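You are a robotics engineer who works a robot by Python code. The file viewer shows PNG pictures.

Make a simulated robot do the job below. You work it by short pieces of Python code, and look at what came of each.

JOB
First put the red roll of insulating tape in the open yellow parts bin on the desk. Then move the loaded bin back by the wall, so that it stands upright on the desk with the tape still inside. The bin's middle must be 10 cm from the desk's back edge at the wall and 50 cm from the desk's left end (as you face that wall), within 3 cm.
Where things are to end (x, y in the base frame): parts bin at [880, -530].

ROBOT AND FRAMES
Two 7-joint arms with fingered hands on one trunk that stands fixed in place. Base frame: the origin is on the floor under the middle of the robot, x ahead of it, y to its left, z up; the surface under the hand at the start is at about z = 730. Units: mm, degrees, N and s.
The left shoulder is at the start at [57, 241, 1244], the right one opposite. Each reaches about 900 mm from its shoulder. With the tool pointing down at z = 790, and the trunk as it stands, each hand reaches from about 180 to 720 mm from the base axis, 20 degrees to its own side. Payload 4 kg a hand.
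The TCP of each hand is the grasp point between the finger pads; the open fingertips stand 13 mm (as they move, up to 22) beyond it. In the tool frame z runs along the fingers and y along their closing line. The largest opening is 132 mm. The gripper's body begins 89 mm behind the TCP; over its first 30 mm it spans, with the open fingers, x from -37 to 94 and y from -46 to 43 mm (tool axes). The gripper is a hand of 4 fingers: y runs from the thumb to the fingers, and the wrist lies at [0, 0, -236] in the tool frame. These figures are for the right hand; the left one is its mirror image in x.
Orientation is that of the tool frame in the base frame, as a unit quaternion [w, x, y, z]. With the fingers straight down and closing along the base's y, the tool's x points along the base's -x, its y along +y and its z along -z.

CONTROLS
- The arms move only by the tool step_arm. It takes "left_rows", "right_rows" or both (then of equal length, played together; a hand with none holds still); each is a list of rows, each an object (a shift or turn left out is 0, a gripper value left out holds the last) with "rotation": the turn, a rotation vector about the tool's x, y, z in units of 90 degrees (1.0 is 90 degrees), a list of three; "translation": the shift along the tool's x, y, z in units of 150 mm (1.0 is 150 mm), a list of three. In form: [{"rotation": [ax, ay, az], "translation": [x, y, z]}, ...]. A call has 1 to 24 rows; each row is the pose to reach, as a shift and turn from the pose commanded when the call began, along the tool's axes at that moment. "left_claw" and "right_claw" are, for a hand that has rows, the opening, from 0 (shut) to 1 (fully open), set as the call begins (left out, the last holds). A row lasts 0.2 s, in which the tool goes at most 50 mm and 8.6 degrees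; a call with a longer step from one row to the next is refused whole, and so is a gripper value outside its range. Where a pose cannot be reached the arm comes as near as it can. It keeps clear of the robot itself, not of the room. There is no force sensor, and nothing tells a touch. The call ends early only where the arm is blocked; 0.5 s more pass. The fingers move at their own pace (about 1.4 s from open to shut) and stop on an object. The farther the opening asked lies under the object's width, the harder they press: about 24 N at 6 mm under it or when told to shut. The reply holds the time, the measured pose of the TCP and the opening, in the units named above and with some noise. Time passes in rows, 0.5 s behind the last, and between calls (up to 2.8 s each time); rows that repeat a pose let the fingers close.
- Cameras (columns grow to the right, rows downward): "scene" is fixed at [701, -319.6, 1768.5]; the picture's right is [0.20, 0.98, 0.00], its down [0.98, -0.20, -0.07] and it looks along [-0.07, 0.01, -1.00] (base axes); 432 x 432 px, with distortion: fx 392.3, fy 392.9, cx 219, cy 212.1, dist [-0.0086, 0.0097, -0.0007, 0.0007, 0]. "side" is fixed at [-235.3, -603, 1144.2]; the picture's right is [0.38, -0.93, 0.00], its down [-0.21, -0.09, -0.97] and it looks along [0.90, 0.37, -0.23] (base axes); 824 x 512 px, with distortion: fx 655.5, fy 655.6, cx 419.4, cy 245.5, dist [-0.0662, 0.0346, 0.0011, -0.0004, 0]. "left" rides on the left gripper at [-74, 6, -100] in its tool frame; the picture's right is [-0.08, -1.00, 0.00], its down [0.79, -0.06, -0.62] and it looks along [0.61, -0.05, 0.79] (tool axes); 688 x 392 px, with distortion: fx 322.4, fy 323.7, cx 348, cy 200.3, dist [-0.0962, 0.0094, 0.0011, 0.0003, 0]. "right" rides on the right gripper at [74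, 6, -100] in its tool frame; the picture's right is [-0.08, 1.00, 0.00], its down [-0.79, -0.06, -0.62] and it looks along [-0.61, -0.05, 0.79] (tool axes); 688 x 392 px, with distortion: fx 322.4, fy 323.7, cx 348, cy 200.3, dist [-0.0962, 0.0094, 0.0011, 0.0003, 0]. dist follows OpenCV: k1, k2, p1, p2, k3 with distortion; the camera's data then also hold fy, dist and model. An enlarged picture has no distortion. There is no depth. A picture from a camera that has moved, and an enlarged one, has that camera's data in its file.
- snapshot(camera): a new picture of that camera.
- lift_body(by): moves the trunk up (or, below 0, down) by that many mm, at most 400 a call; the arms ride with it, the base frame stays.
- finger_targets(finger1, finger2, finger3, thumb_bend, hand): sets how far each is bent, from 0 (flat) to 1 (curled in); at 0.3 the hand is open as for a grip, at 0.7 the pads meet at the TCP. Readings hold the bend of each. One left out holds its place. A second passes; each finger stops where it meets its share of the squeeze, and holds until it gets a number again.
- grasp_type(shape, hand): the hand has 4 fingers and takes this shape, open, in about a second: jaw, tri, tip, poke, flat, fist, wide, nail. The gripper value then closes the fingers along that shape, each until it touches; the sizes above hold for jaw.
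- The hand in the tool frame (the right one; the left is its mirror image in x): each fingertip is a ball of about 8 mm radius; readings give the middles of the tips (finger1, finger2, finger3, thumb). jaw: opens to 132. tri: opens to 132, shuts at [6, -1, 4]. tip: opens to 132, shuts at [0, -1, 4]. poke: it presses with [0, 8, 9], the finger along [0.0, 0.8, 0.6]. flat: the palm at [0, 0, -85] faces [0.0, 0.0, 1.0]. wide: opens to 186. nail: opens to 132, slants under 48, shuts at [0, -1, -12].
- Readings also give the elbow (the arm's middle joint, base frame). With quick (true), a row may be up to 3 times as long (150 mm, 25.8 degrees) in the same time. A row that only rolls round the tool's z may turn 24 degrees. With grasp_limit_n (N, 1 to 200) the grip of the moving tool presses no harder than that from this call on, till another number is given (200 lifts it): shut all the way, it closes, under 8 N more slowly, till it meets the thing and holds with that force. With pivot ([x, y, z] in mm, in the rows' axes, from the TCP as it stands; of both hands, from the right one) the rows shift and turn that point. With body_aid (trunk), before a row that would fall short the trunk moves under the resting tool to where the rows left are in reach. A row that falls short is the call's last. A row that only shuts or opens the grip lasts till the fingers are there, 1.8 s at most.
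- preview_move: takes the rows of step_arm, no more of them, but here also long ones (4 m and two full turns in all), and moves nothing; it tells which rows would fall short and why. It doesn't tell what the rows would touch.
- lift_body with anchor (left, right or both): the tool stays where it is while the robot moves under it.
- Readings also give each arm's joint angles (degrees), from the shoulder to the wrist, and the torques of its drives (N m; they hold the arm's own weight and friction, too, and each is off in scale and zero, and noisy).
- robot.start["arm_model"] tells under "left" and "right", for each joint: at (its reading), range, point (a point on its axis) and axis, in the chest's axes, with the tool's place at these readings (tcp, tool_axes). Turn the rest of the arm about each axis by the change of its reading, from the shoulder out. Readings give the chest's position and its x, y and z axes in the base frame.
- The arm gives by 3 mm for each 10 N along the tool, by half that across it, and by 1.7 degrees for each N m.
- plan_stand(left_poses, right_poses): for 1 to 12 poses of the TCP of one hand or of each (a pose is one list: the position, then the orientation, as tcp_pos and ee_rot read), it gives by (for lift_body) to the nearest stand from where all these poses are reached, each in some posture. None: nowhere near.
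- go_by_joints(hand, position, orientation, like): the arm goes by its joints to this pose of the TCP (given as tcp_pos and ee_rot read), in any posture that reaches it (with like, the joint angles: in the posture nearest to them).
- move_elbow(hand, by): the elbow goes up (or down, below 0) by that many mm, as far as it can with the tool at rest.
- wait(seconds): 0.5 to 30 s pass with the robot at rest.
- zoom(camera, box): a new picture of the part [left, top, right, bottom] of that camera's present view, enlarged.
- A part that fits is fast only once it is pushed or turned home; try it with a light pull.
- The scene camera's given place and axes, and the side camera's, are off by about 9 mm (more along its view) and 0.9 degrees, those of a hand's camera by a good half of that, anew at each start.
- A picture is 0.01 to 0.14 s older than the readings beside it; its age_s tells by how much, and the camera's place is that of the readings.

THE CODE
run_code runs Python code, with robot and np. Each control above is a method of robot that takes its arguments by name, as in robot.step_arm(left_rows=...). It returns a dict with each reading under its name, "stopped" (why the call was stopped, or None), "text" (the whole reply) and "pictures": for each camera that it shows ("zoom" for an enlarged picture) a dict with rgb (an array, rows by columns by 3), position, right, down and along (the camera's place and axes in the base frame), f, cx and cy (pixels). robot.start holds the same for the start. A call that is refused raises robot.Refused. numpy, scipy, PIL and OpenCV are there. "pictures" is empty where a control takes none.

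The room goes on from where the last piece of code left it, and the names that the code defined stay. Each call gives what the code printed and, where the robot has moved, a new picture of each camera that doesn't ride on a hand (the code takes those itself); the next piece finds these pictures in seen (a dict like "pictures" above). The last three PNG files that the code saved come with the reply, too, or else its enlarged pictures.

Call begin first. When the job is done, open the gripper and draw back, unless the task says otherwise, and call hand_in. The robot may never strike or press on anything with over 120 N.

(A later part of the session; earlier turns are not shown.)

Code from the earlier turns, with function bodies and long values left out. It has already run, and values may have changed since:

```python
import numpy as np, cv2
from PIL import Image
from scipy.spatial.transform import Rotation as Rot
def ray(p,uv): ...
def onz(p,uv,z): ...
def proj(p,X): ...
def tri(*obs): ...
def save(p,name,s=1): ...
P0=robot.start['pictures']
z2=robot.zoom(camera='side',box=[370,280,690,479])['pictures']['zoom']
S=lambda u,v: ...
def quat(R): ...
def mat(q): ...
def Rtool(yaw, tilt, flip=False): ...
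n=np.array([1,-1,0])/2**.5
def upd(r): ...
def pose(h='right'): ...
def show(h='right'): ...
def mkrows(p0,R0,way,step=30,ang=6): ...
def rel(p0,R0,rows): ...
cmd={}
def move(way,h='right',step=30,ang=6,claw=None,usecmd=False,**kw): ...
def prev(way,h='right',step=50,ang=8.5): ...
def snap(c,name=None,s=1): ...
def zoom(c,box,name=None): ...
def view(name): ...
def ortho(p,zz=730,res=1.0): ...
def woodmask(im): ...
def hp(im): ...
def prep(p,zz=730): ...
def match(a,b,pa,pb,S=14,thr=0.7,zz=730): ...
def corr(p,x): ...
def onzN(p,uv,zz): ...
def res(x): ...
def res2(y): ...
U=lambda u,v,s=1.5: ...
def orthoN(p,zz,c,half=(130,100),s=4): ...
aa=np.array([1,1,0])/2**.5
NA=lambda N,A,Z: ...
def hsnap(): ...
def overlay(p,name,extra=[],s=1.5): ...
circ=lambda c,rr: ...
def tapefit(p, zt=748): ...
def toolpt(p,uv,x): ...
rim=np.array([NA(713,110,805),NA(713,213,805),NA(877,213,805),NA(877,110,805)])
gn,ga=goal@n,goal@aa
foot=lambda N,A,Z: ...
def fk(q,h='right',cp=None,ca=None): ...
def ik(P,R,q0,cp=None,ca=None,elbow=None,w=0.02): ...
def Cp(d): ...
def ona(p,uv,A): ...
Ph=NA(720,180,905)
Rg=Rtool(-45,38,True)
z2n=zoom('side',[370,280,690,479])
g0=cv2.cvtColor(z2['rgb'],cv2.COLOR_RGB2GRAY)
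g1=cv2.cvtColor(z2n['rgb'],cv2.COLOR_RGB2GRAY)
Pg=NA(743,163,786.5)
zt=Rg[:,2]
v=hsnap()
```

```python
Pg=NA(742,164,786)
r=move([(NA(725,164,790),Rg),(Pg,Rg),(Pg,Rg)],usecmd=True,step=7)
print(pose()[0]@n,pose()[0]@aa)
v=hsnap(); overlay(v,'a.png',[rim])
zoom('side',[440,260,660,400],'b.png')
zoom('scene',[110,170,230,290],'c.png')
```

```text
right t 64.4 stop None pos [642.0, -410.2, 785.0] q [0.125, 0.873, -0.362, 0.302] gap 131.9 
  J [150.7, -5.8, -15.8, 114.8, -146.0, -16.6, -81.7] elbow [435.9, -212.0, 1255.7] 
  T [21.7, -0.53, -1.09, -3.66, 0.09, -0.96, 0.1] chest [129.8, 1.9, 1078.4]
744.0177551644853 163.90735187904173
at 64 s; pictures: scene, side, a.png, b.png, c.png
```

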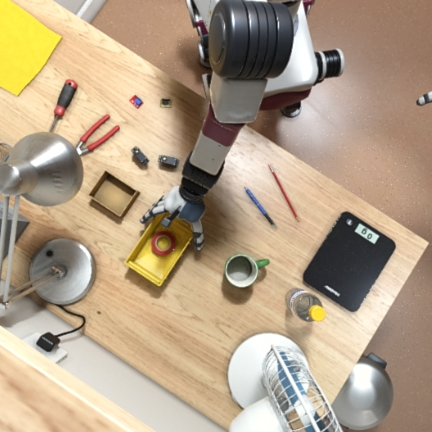

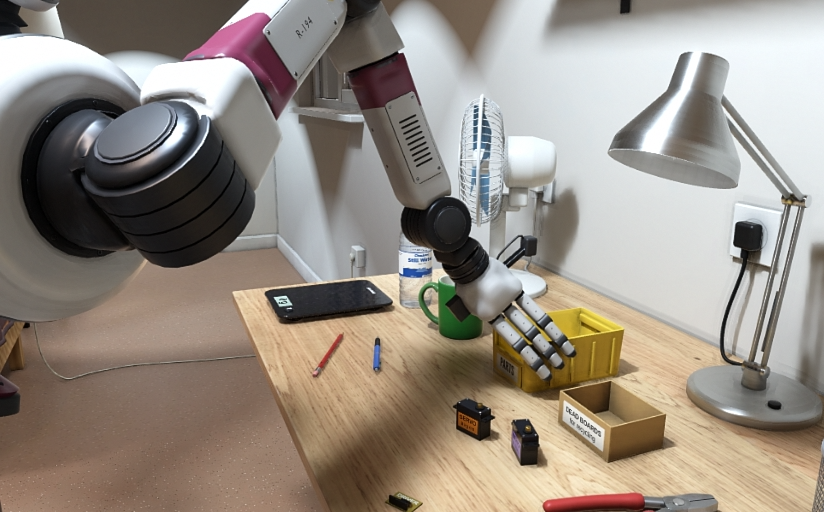

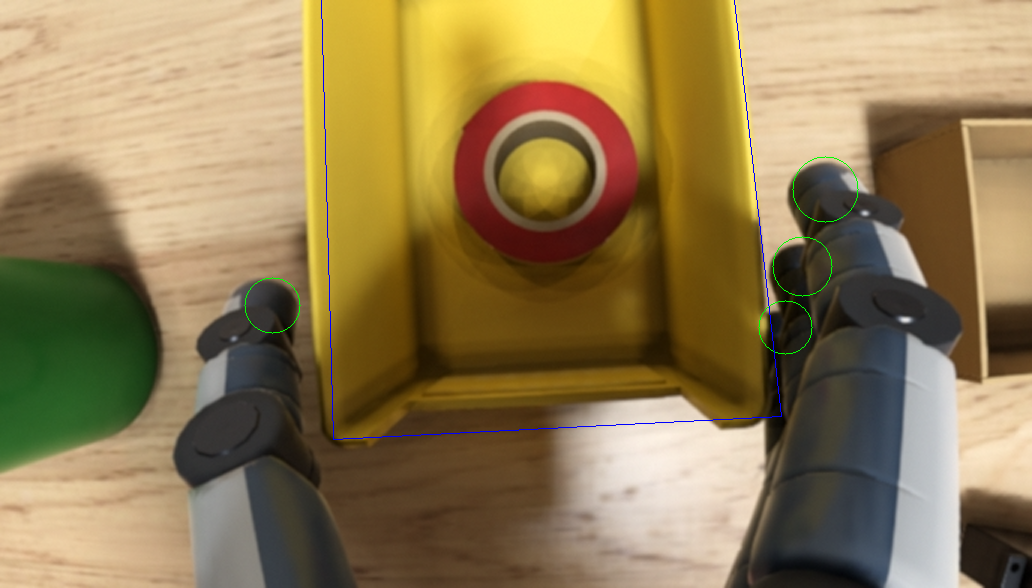

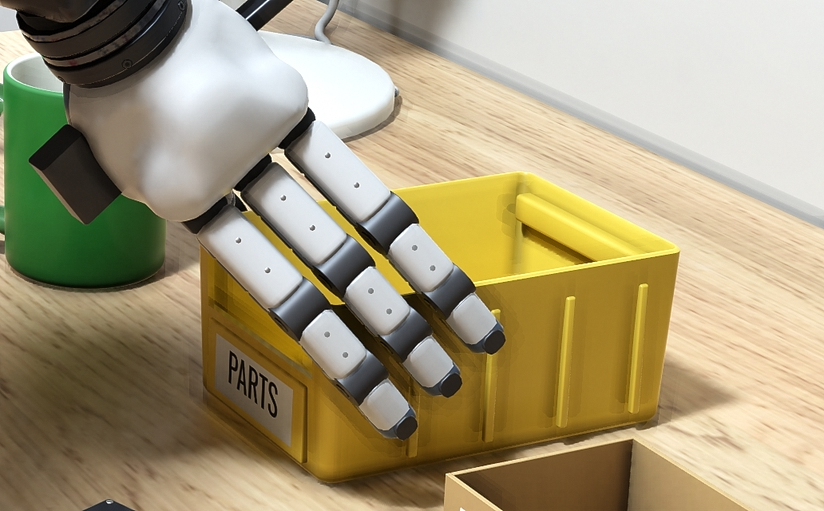

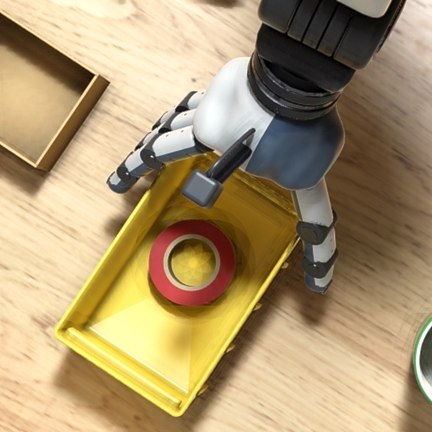

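```python
r=move([(Pg,Rg)]*6,usecmd=True,claw=0.6,grasp_limit_n=18)
print(r['right_fingertips'])
vc=hsnap(); overlay(vc,'a.png',[rim]); pc=pose()
r=move([(Pg+[0,0,14],Rg),(Pg+[0,0,14],Rg)],usecmd=True,step=4)
print(r['right_fingertips'])
v=hsnap(); overlay(v,'b.png',[rim+[0,0,14]])
zoom('side',[440,260,660,400],'c.png')
```

```text
right t 66.6 stop None pos [641.7, -410.3, 785.5] q [0.126, 0.873, -0.361, 0.301] gap 99.0 
  J [150.7, -6.1, -16.0, 114.7, -145.7, -16.4, -81.7] elbow [438.6, -210.2, 1259.5] 
  T [20.7, -0.46, -1.11, -3.39, 0.09, -0.81, 0.02] chest [129.4, -0.4, 1077.5]
[[23.6, 56.3, 6.1], [0.4, 57.1, 5.2], [-21.9, 57.0, 5.5], [0.3, -59.6, 3.8]]
right t 67.8 stop None pos [640.7, -408.8, 799.4] q [0.122, 0.874, -0.361, 0.301] gap 98.8 
  J [152.9, -6.5, -16.3, 115.7, -145.8, -14.9, -82.1] elbow [427.3, -208.8, 1268.1] 
  T [21.24, -0.44, -2.18, -4.28, 0.14, -1.26, 0.04] chest [129.4, -0.5, 1077.5]
[[23.6, 56.3, 6.1], [0.4, 56.2, 5.4], [-21.9, 57.0, 5.5], [-0.4, -60.2, 4.6]]
at 68 s; pictures: scene, side, a.png, b.png, c.png
```

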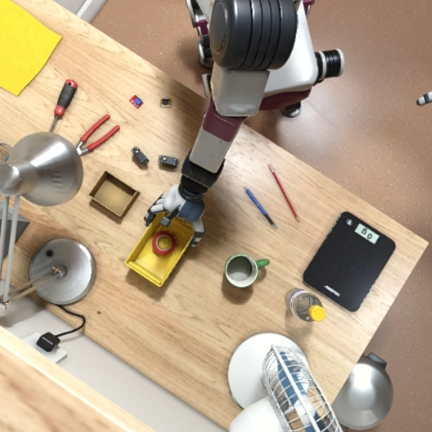

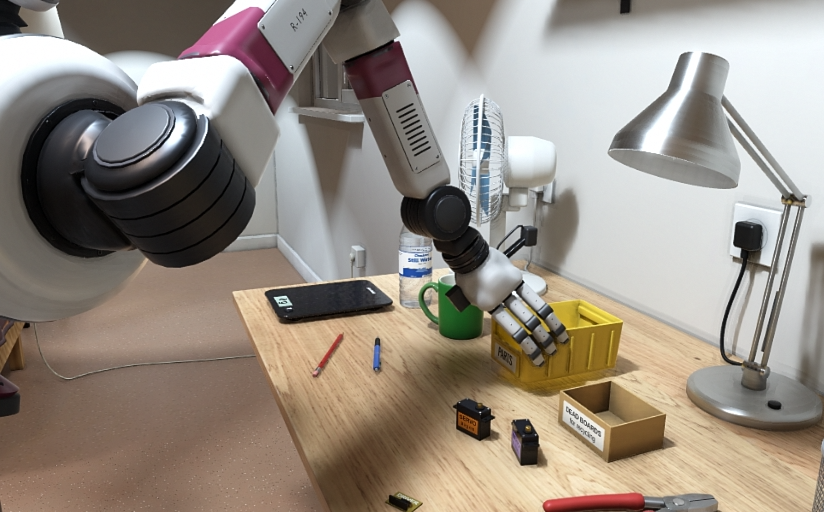

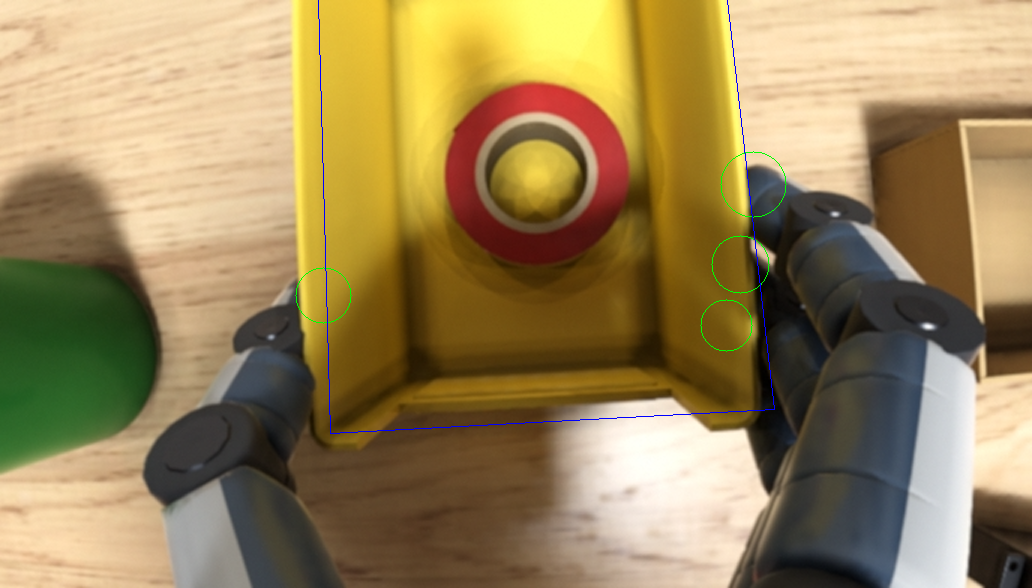

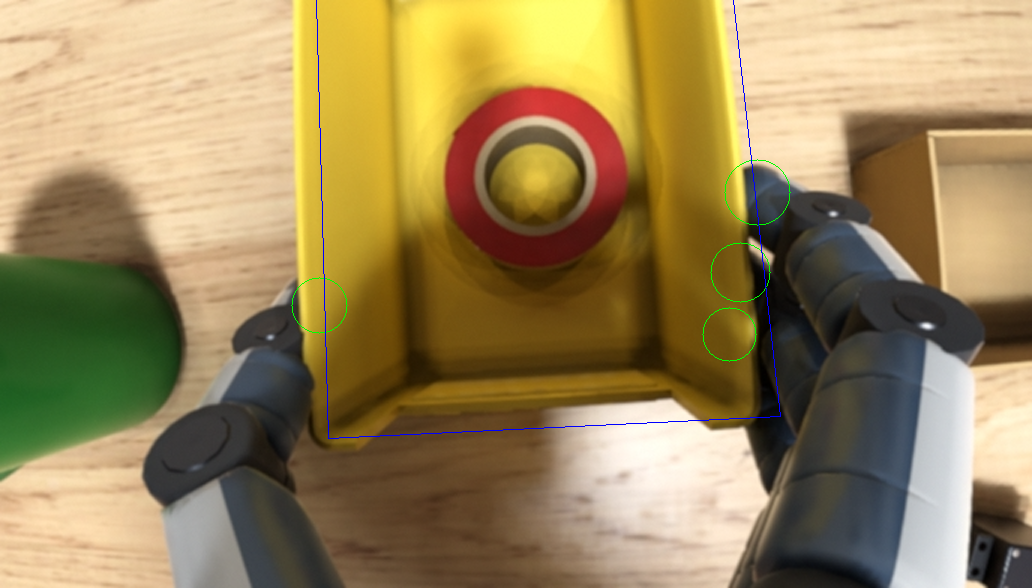

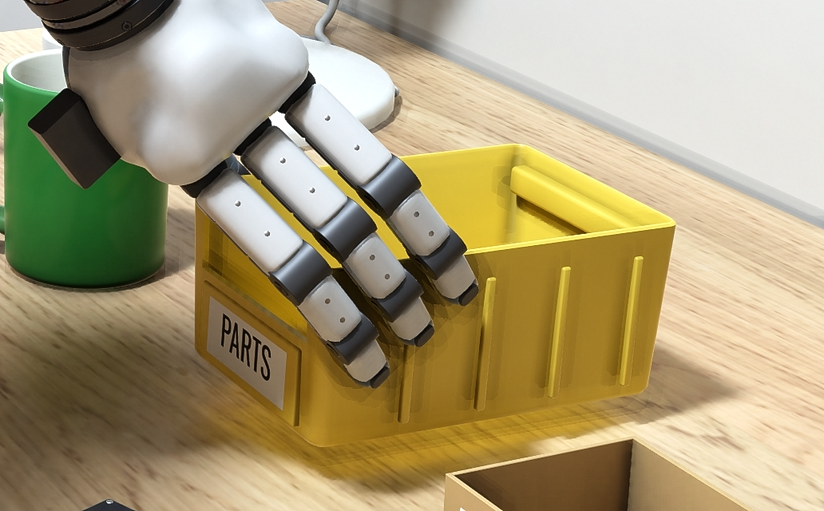

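```python
r=move([(NA(760,166,808),Rg),(NA(915,247.5,808),Rg),(NA(915,247.5,808),Rg)],usecmd=True,step=12)
t=pose()[0];print(t@n,t@aa)
v=hsnap(); overlay(v,'a.png',[foot(t@n+51,t@aa,t[2]+19.5)])
zoom('side',[500,220,740,380],'b.png')
zoom('scene',[90,240,230,380],'c.png')
```

```text
right t 71.8 stop None pos [821.0, -472.1, 808.9] q [0.125, 0.872, -0.362, 0.303] gap 98.8 
  J [128.6, -8.5, -41.9, 65.5, -138.6, 21.3, -75.7] elbow [484.0, -212.3, 1143.3] 
  T [28.37, 0.24, -3.84, -6.32, 0.0, -1.36, 0.03] chest [131.3, -0.5, 1076.4]
914.3597787523245 246.70955595598636
at 72 s; pictures: scene, side, a.png, b.png, c.png
```

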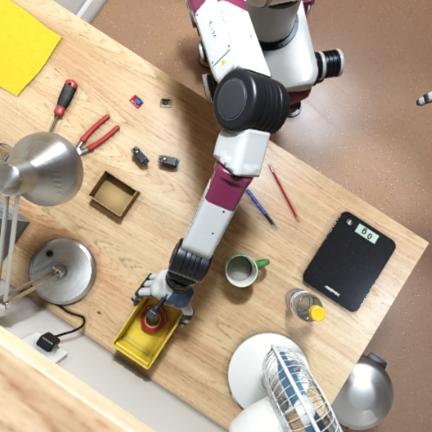

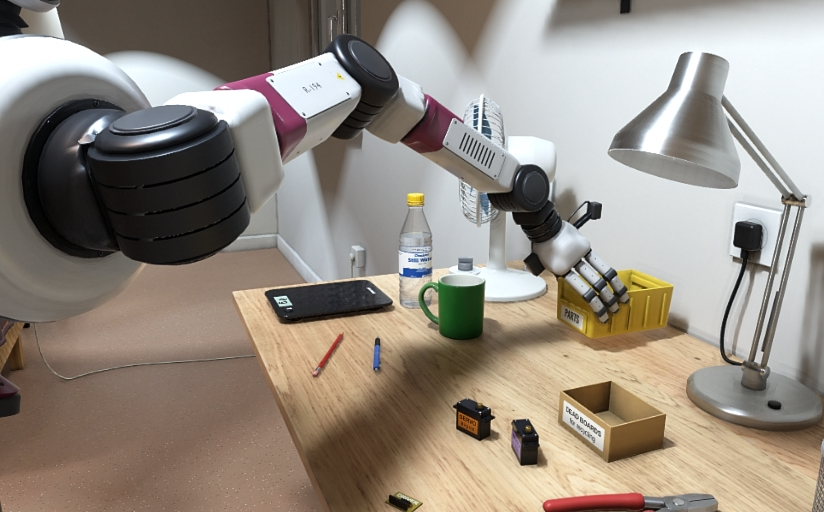

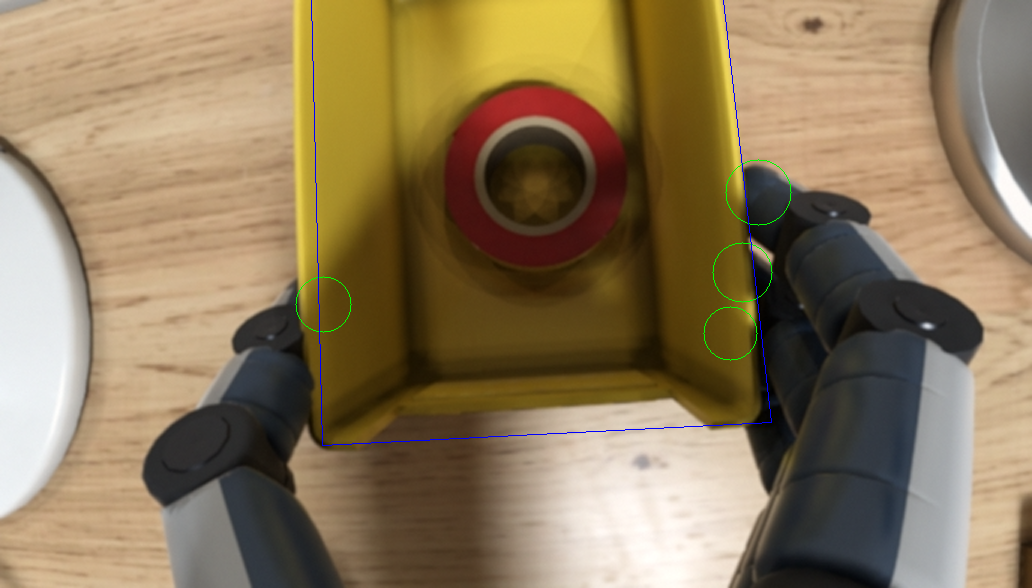

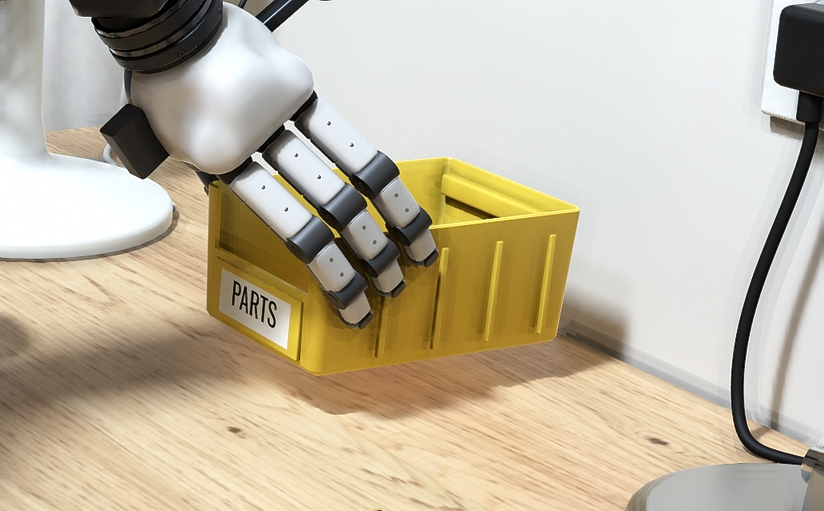

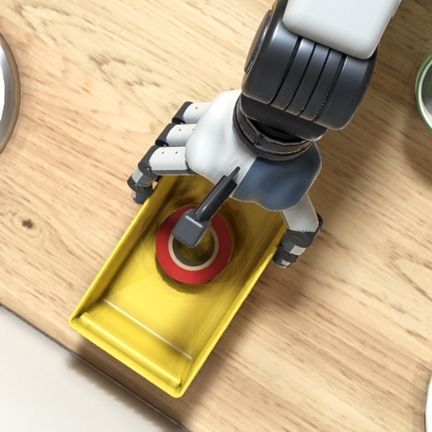

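```python
Pe=NA(946,247,785.0)
r=move([(Pe+[0,0,13],Rg),(Pe+[0,0,13],Rg)],usecmd=True,step=7)
t=pose()[0];print(t@n,t@aa)
r=move([(Pe,Rg),(Pe,Rg)],usecmd=True,step=3)
t=pose()[0];print(t@n,t@aa)
v=hsnap(); overlay(v,'a.png',[foot(gn,ga,805)])
zoom('side',[520,230,740,370],'b.png')
```

```text
right t 73.2 stop None pos [844.5, -495.4, 799.2] q [0.125, 0.873, -0.362, 0.303] gap 98.8 
  J [122.9, -4.1, -45.6, 53.8, -139.3, 26.3, -72.5] elbow [490.8, -236.8, 1107.4] 
  T [30.49, -0.36, -3.29, -5.75, -0.02, -1.37, -0.07] chest [131.4, -0.7, 1076.4]
947.452376111855 246.8509773122238
right t 74.5 stop None pos [843.9, -496.7, 785.6] q [0.126, 0.872, -0.362, 0.303] gap 98.7 
  J [121.3, -4.0, -45.7, 53.1, -138.9, 25.4, -72.0] elbow [490.7, -241.6, 1099.2] 
  T [27.85, -0.6, -3.53, -5.09, -0.01, -1.08, 0.08] chest [131.0, -0.4, 1076.5]
947.9473508586855 245.50747442796927
at 75 s; pictures: scene, side, a.png, b.png
```

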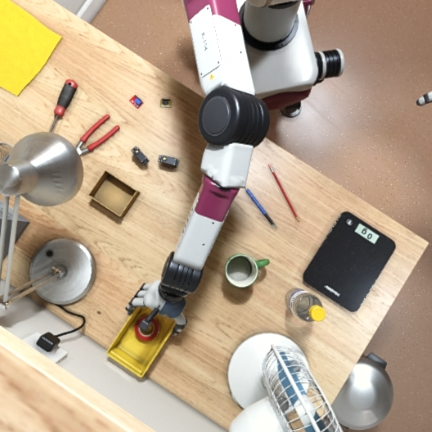

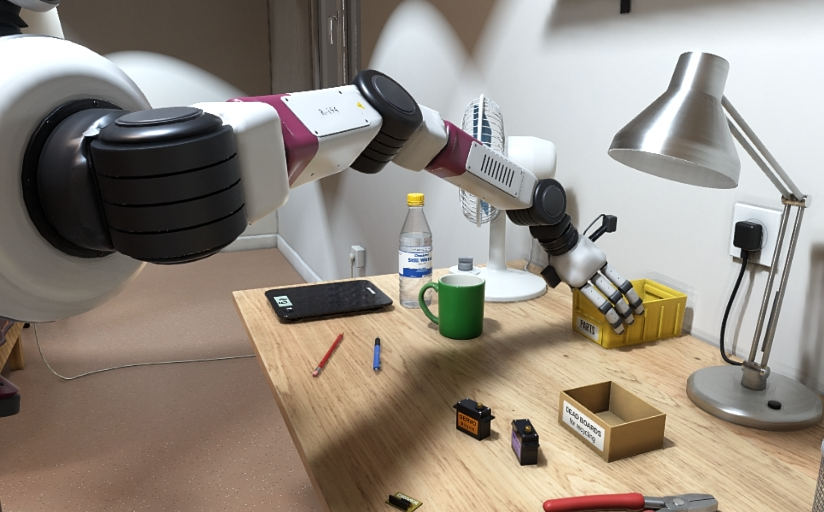

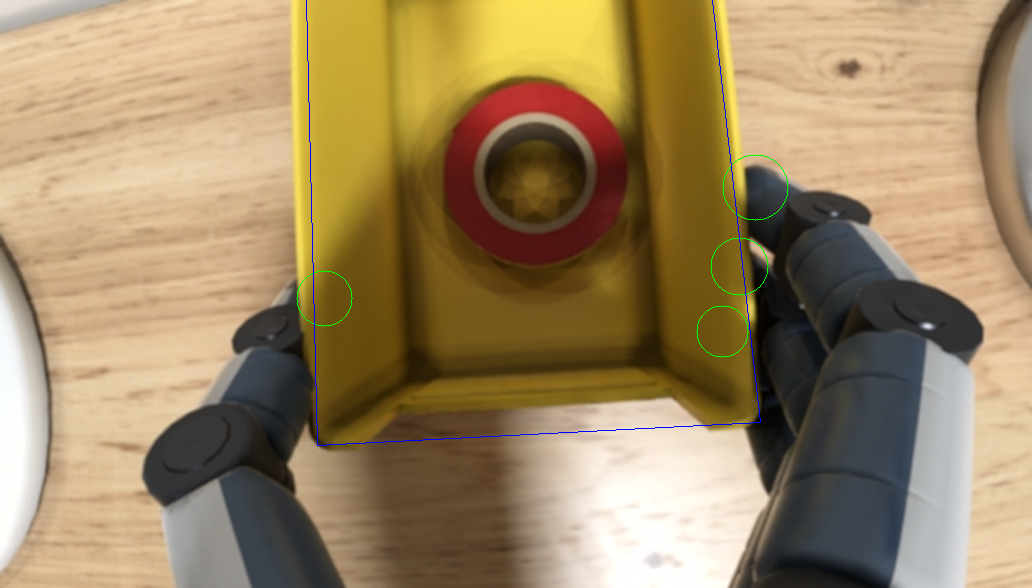

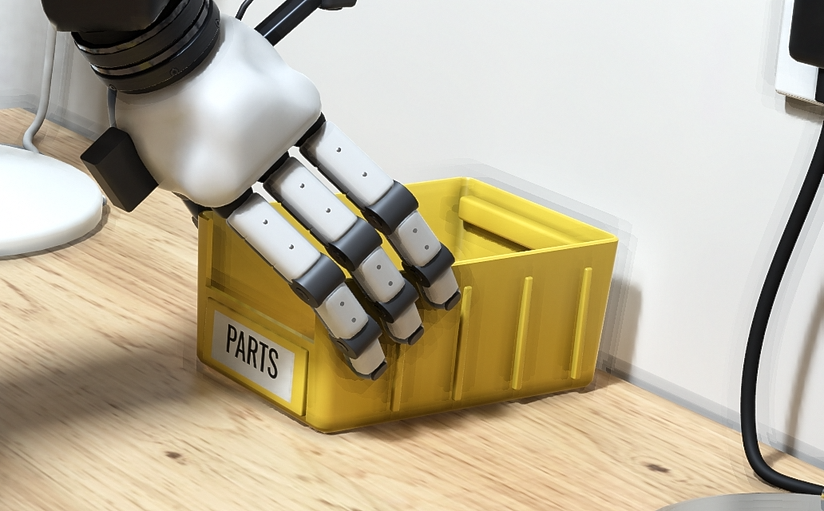

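```python
r=move([(Pe,Rg)]*5,usecmd=True,claw=1.0)
r=move([(NA(918,247,800),Rg)],usecmd=True,step=6)
r=move([(NA(900,247,870),Rg),(NA(945,247,890),Rtool(-45,52,True))],usecmd=True,step=15,ang=3)
vf=hsnap(); overlay(vf,'a.png',[foot(gn,ga,805)])
r=move([(NA(820,230,900),Rg),(NA(720,180,890),Rg)],usecmd=True,step=20,ang=4)
zf=zoom('scene',[80,270,210,400],'b.png')
zg=zoom('side',[520,230,740,370],'c.png')
```

```text
right t 76.7 stop None pos [843.7, -496.6, 785.6] q [0.125, 0.873, -0.362, 0.303] gap 132.1 
  J [121.3, -4.0, -45.6, 53.2, -138.9, 25.4, -72.1] elbow [490.7, -241.6, 1099.2] 
  T [28.04, -0.51, -2.9, -4.96, -0.03, -0.88, -0.03] chest [131.0, -0.4, 1076.5]
right t 78.2 stop None pos [822.7, -473.5, 800.1] q [0.125, 0.872, -0.362, 0.303] gap 132.1 
  J [127.0, -8.2, -42.5, 64.2, -137.6, 21.2, -75.8] elbow [489.6, -212.5, 1132.5] 
  T [26.82, -0.26, -3.4, -5.26, -0.03, -0.72, 0.04] chest [130.8, -0.2, 1076.5]
right t 80.7 stop None pos [843.1, -494.6, 890.4] q [0.168, 0.831, -0.342, 0.406] gap 132.1 
  J [131.5, -12.9, -47.7, 69.7, -136.0, 12.3, -76.1] elbow [477.8, -184.9, 1158.6] 
  T [25.94, -0.6, -3.96, -4.9, 0.04, -1.24, 0.06] chest [131.0, -0.3, 1076.5]
STOP None 45.97458178433423 time_s: 83.4
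left_tcp_pos: [472.5, 298.7, 898.5]
left_ee_rot: [0.0, -0.001, 1.0, 0.0]
left_finger_gap: 131.7
left_shape: jaw
left_bend: [0.3, 0.3, 0.3, 0.3]
left_fingertips: [[-22.8, 74.6, 4.6], [0.4, 73.6, 5.7], [23.1, 74.0, 5.8], [-0.5, -76.1, 3.9]]
left_joint angles: [149.0, 68.0, 60.7, 129.5, 103.3, 85.9, -32.3]
left_joint torques: [11.69, -4.92, 6.66, 1.98, 0.08, -0.16, -0.02]
left_elbow: [27
right t 83.4 stop None pos [678.9, -398.8, 894.4] q [0.124, 0.873, -0.363, 0.301] gap 132.1 
  J [159.9, -17.1, -24.0, 109.3, -150.1, 5.2, -74.4] elbow [391.1, -152.1, 1297.4] 
  T [20.4, -0.09, -2.54, -5.39, 0.05, -0.77, 0.03] chest [129.4, -0.3, 1077.5]
at 83 s; pictures: scene, side, a.png, b.png, c.png
```

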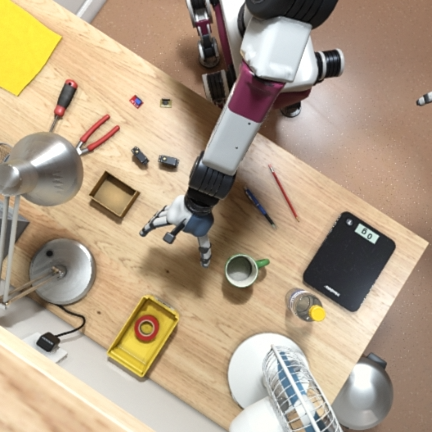

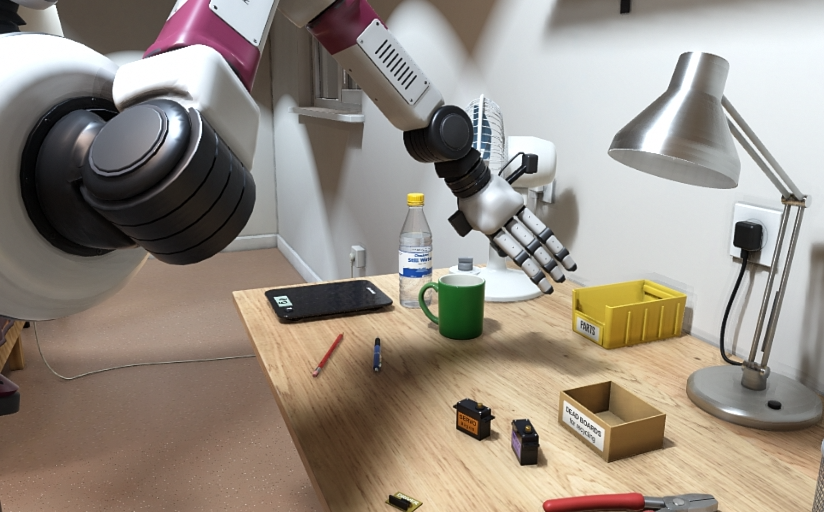

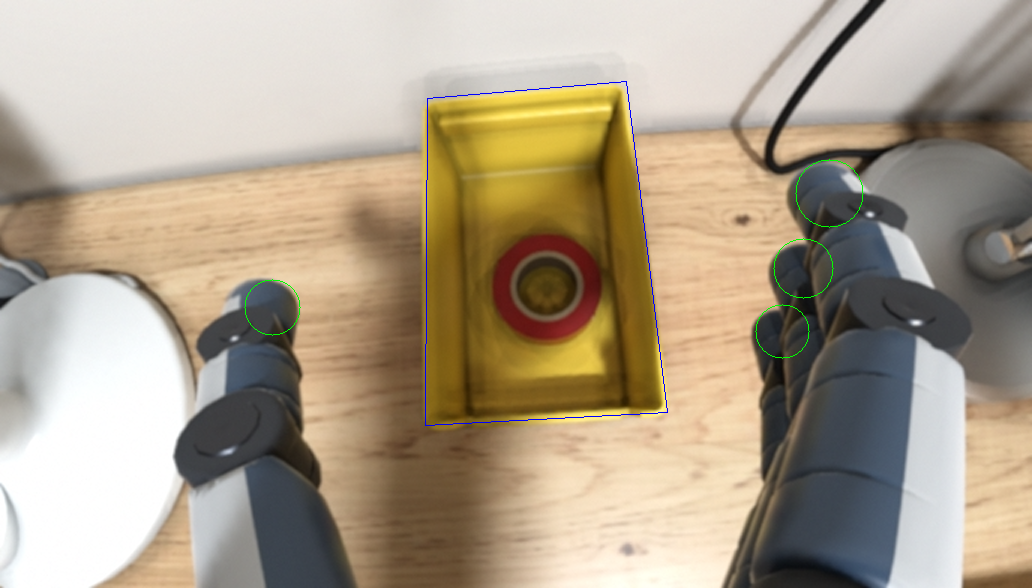

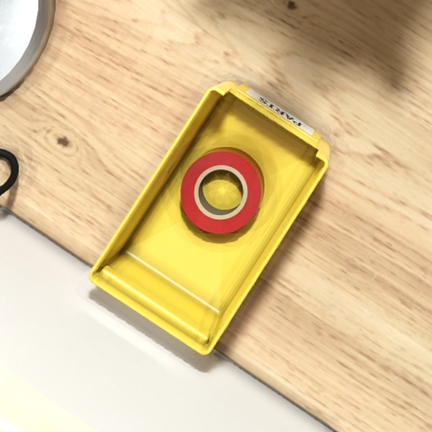

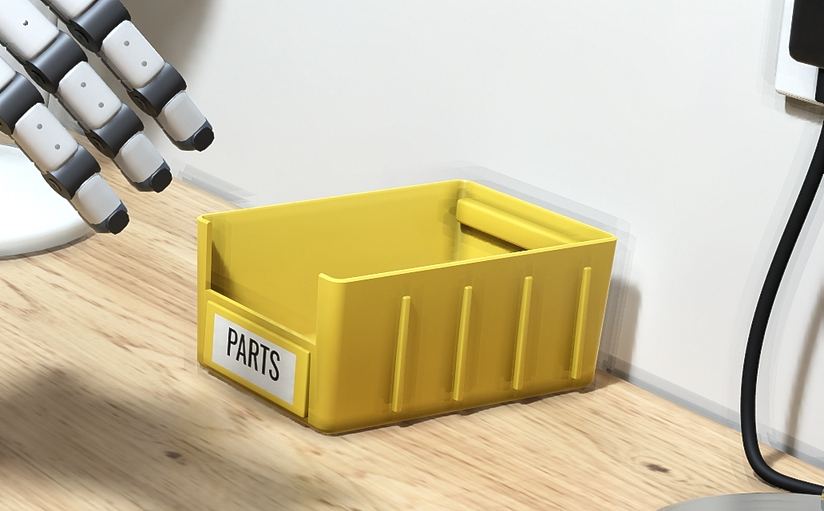

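```python
print([l for l in r['text'].split('\n') if 'reach' in l or 'short' in l or 'block' in l])
c=np.array([onz(vf,U(*uv),805) for uv in ((423,98),(627,82),(667,413),(421,427))]).mean(0)
e=np.mean([onz(vf,U(*uv),730)@n for uv in ((300,163),(400,153),(660,134),(720,130))])
print('middle',c,'to back edge',e-c@n,'to left end',749-c@aa)
upd(robot.wait(seconds=3))
s1=snap('scene')
im=np.hstack([P0['scene']['rgb'],s1['rgb']]);Image.fromarray(cv2.resize(im,None,fx=1.7,fy=1.7,interpolation=cv2.INTER_CUBIC)).save('a.png')
show()
```

```text
["right hand out of reach, approached as far as the arm can: row 11 (row 11: the arm would meet the robot's body; short by 8.0 mm and 0.0 degrees)"]
middle [ 880.6 -529.2  805. ] to back edge 98.5636798296606 to left end 500.51635901119096
right t 86.4 stop None pos [679.1, -398.9, 894.3] q [0.124, 0.873, -0.363, 0.301] gap 132.1 
  J [159.8, -17.1, -24.1, 109.2, -150.1, 5.3, -74.3] elbow [391.1, -152.1, 1297.4] 
  T [20.48, 0.88, -2.48, -5.27, 0.01, -0.9, 0.0] chest [129.4, -0.3, 1077.6]
at 86 s; pictures: scene, side, a.png
```

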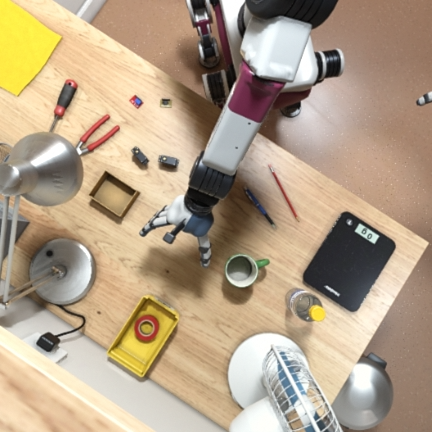

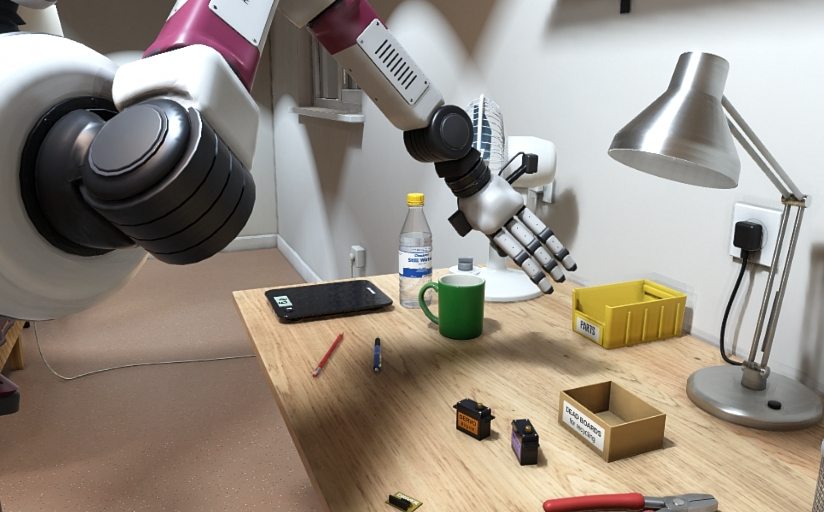

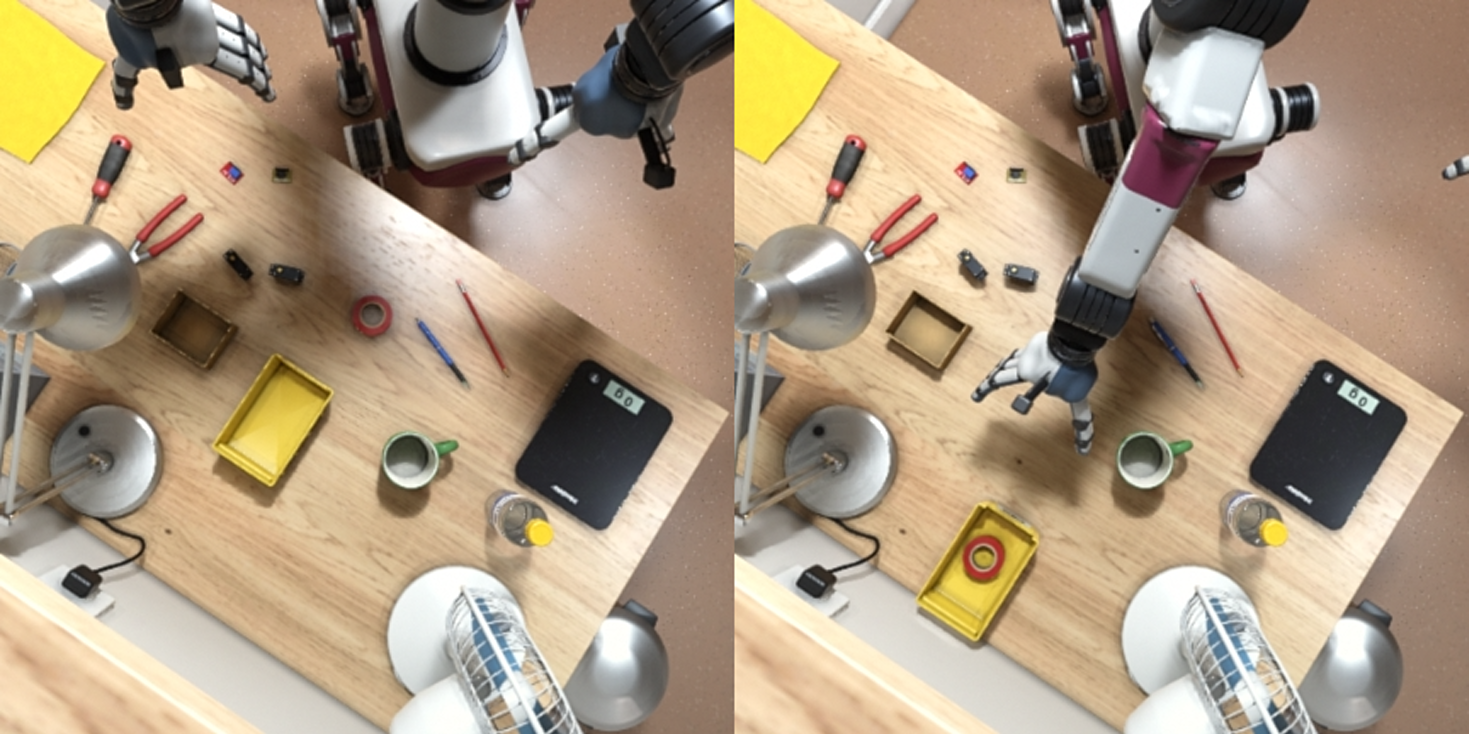

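Request:
hand_in()

```text
Handed in.
```

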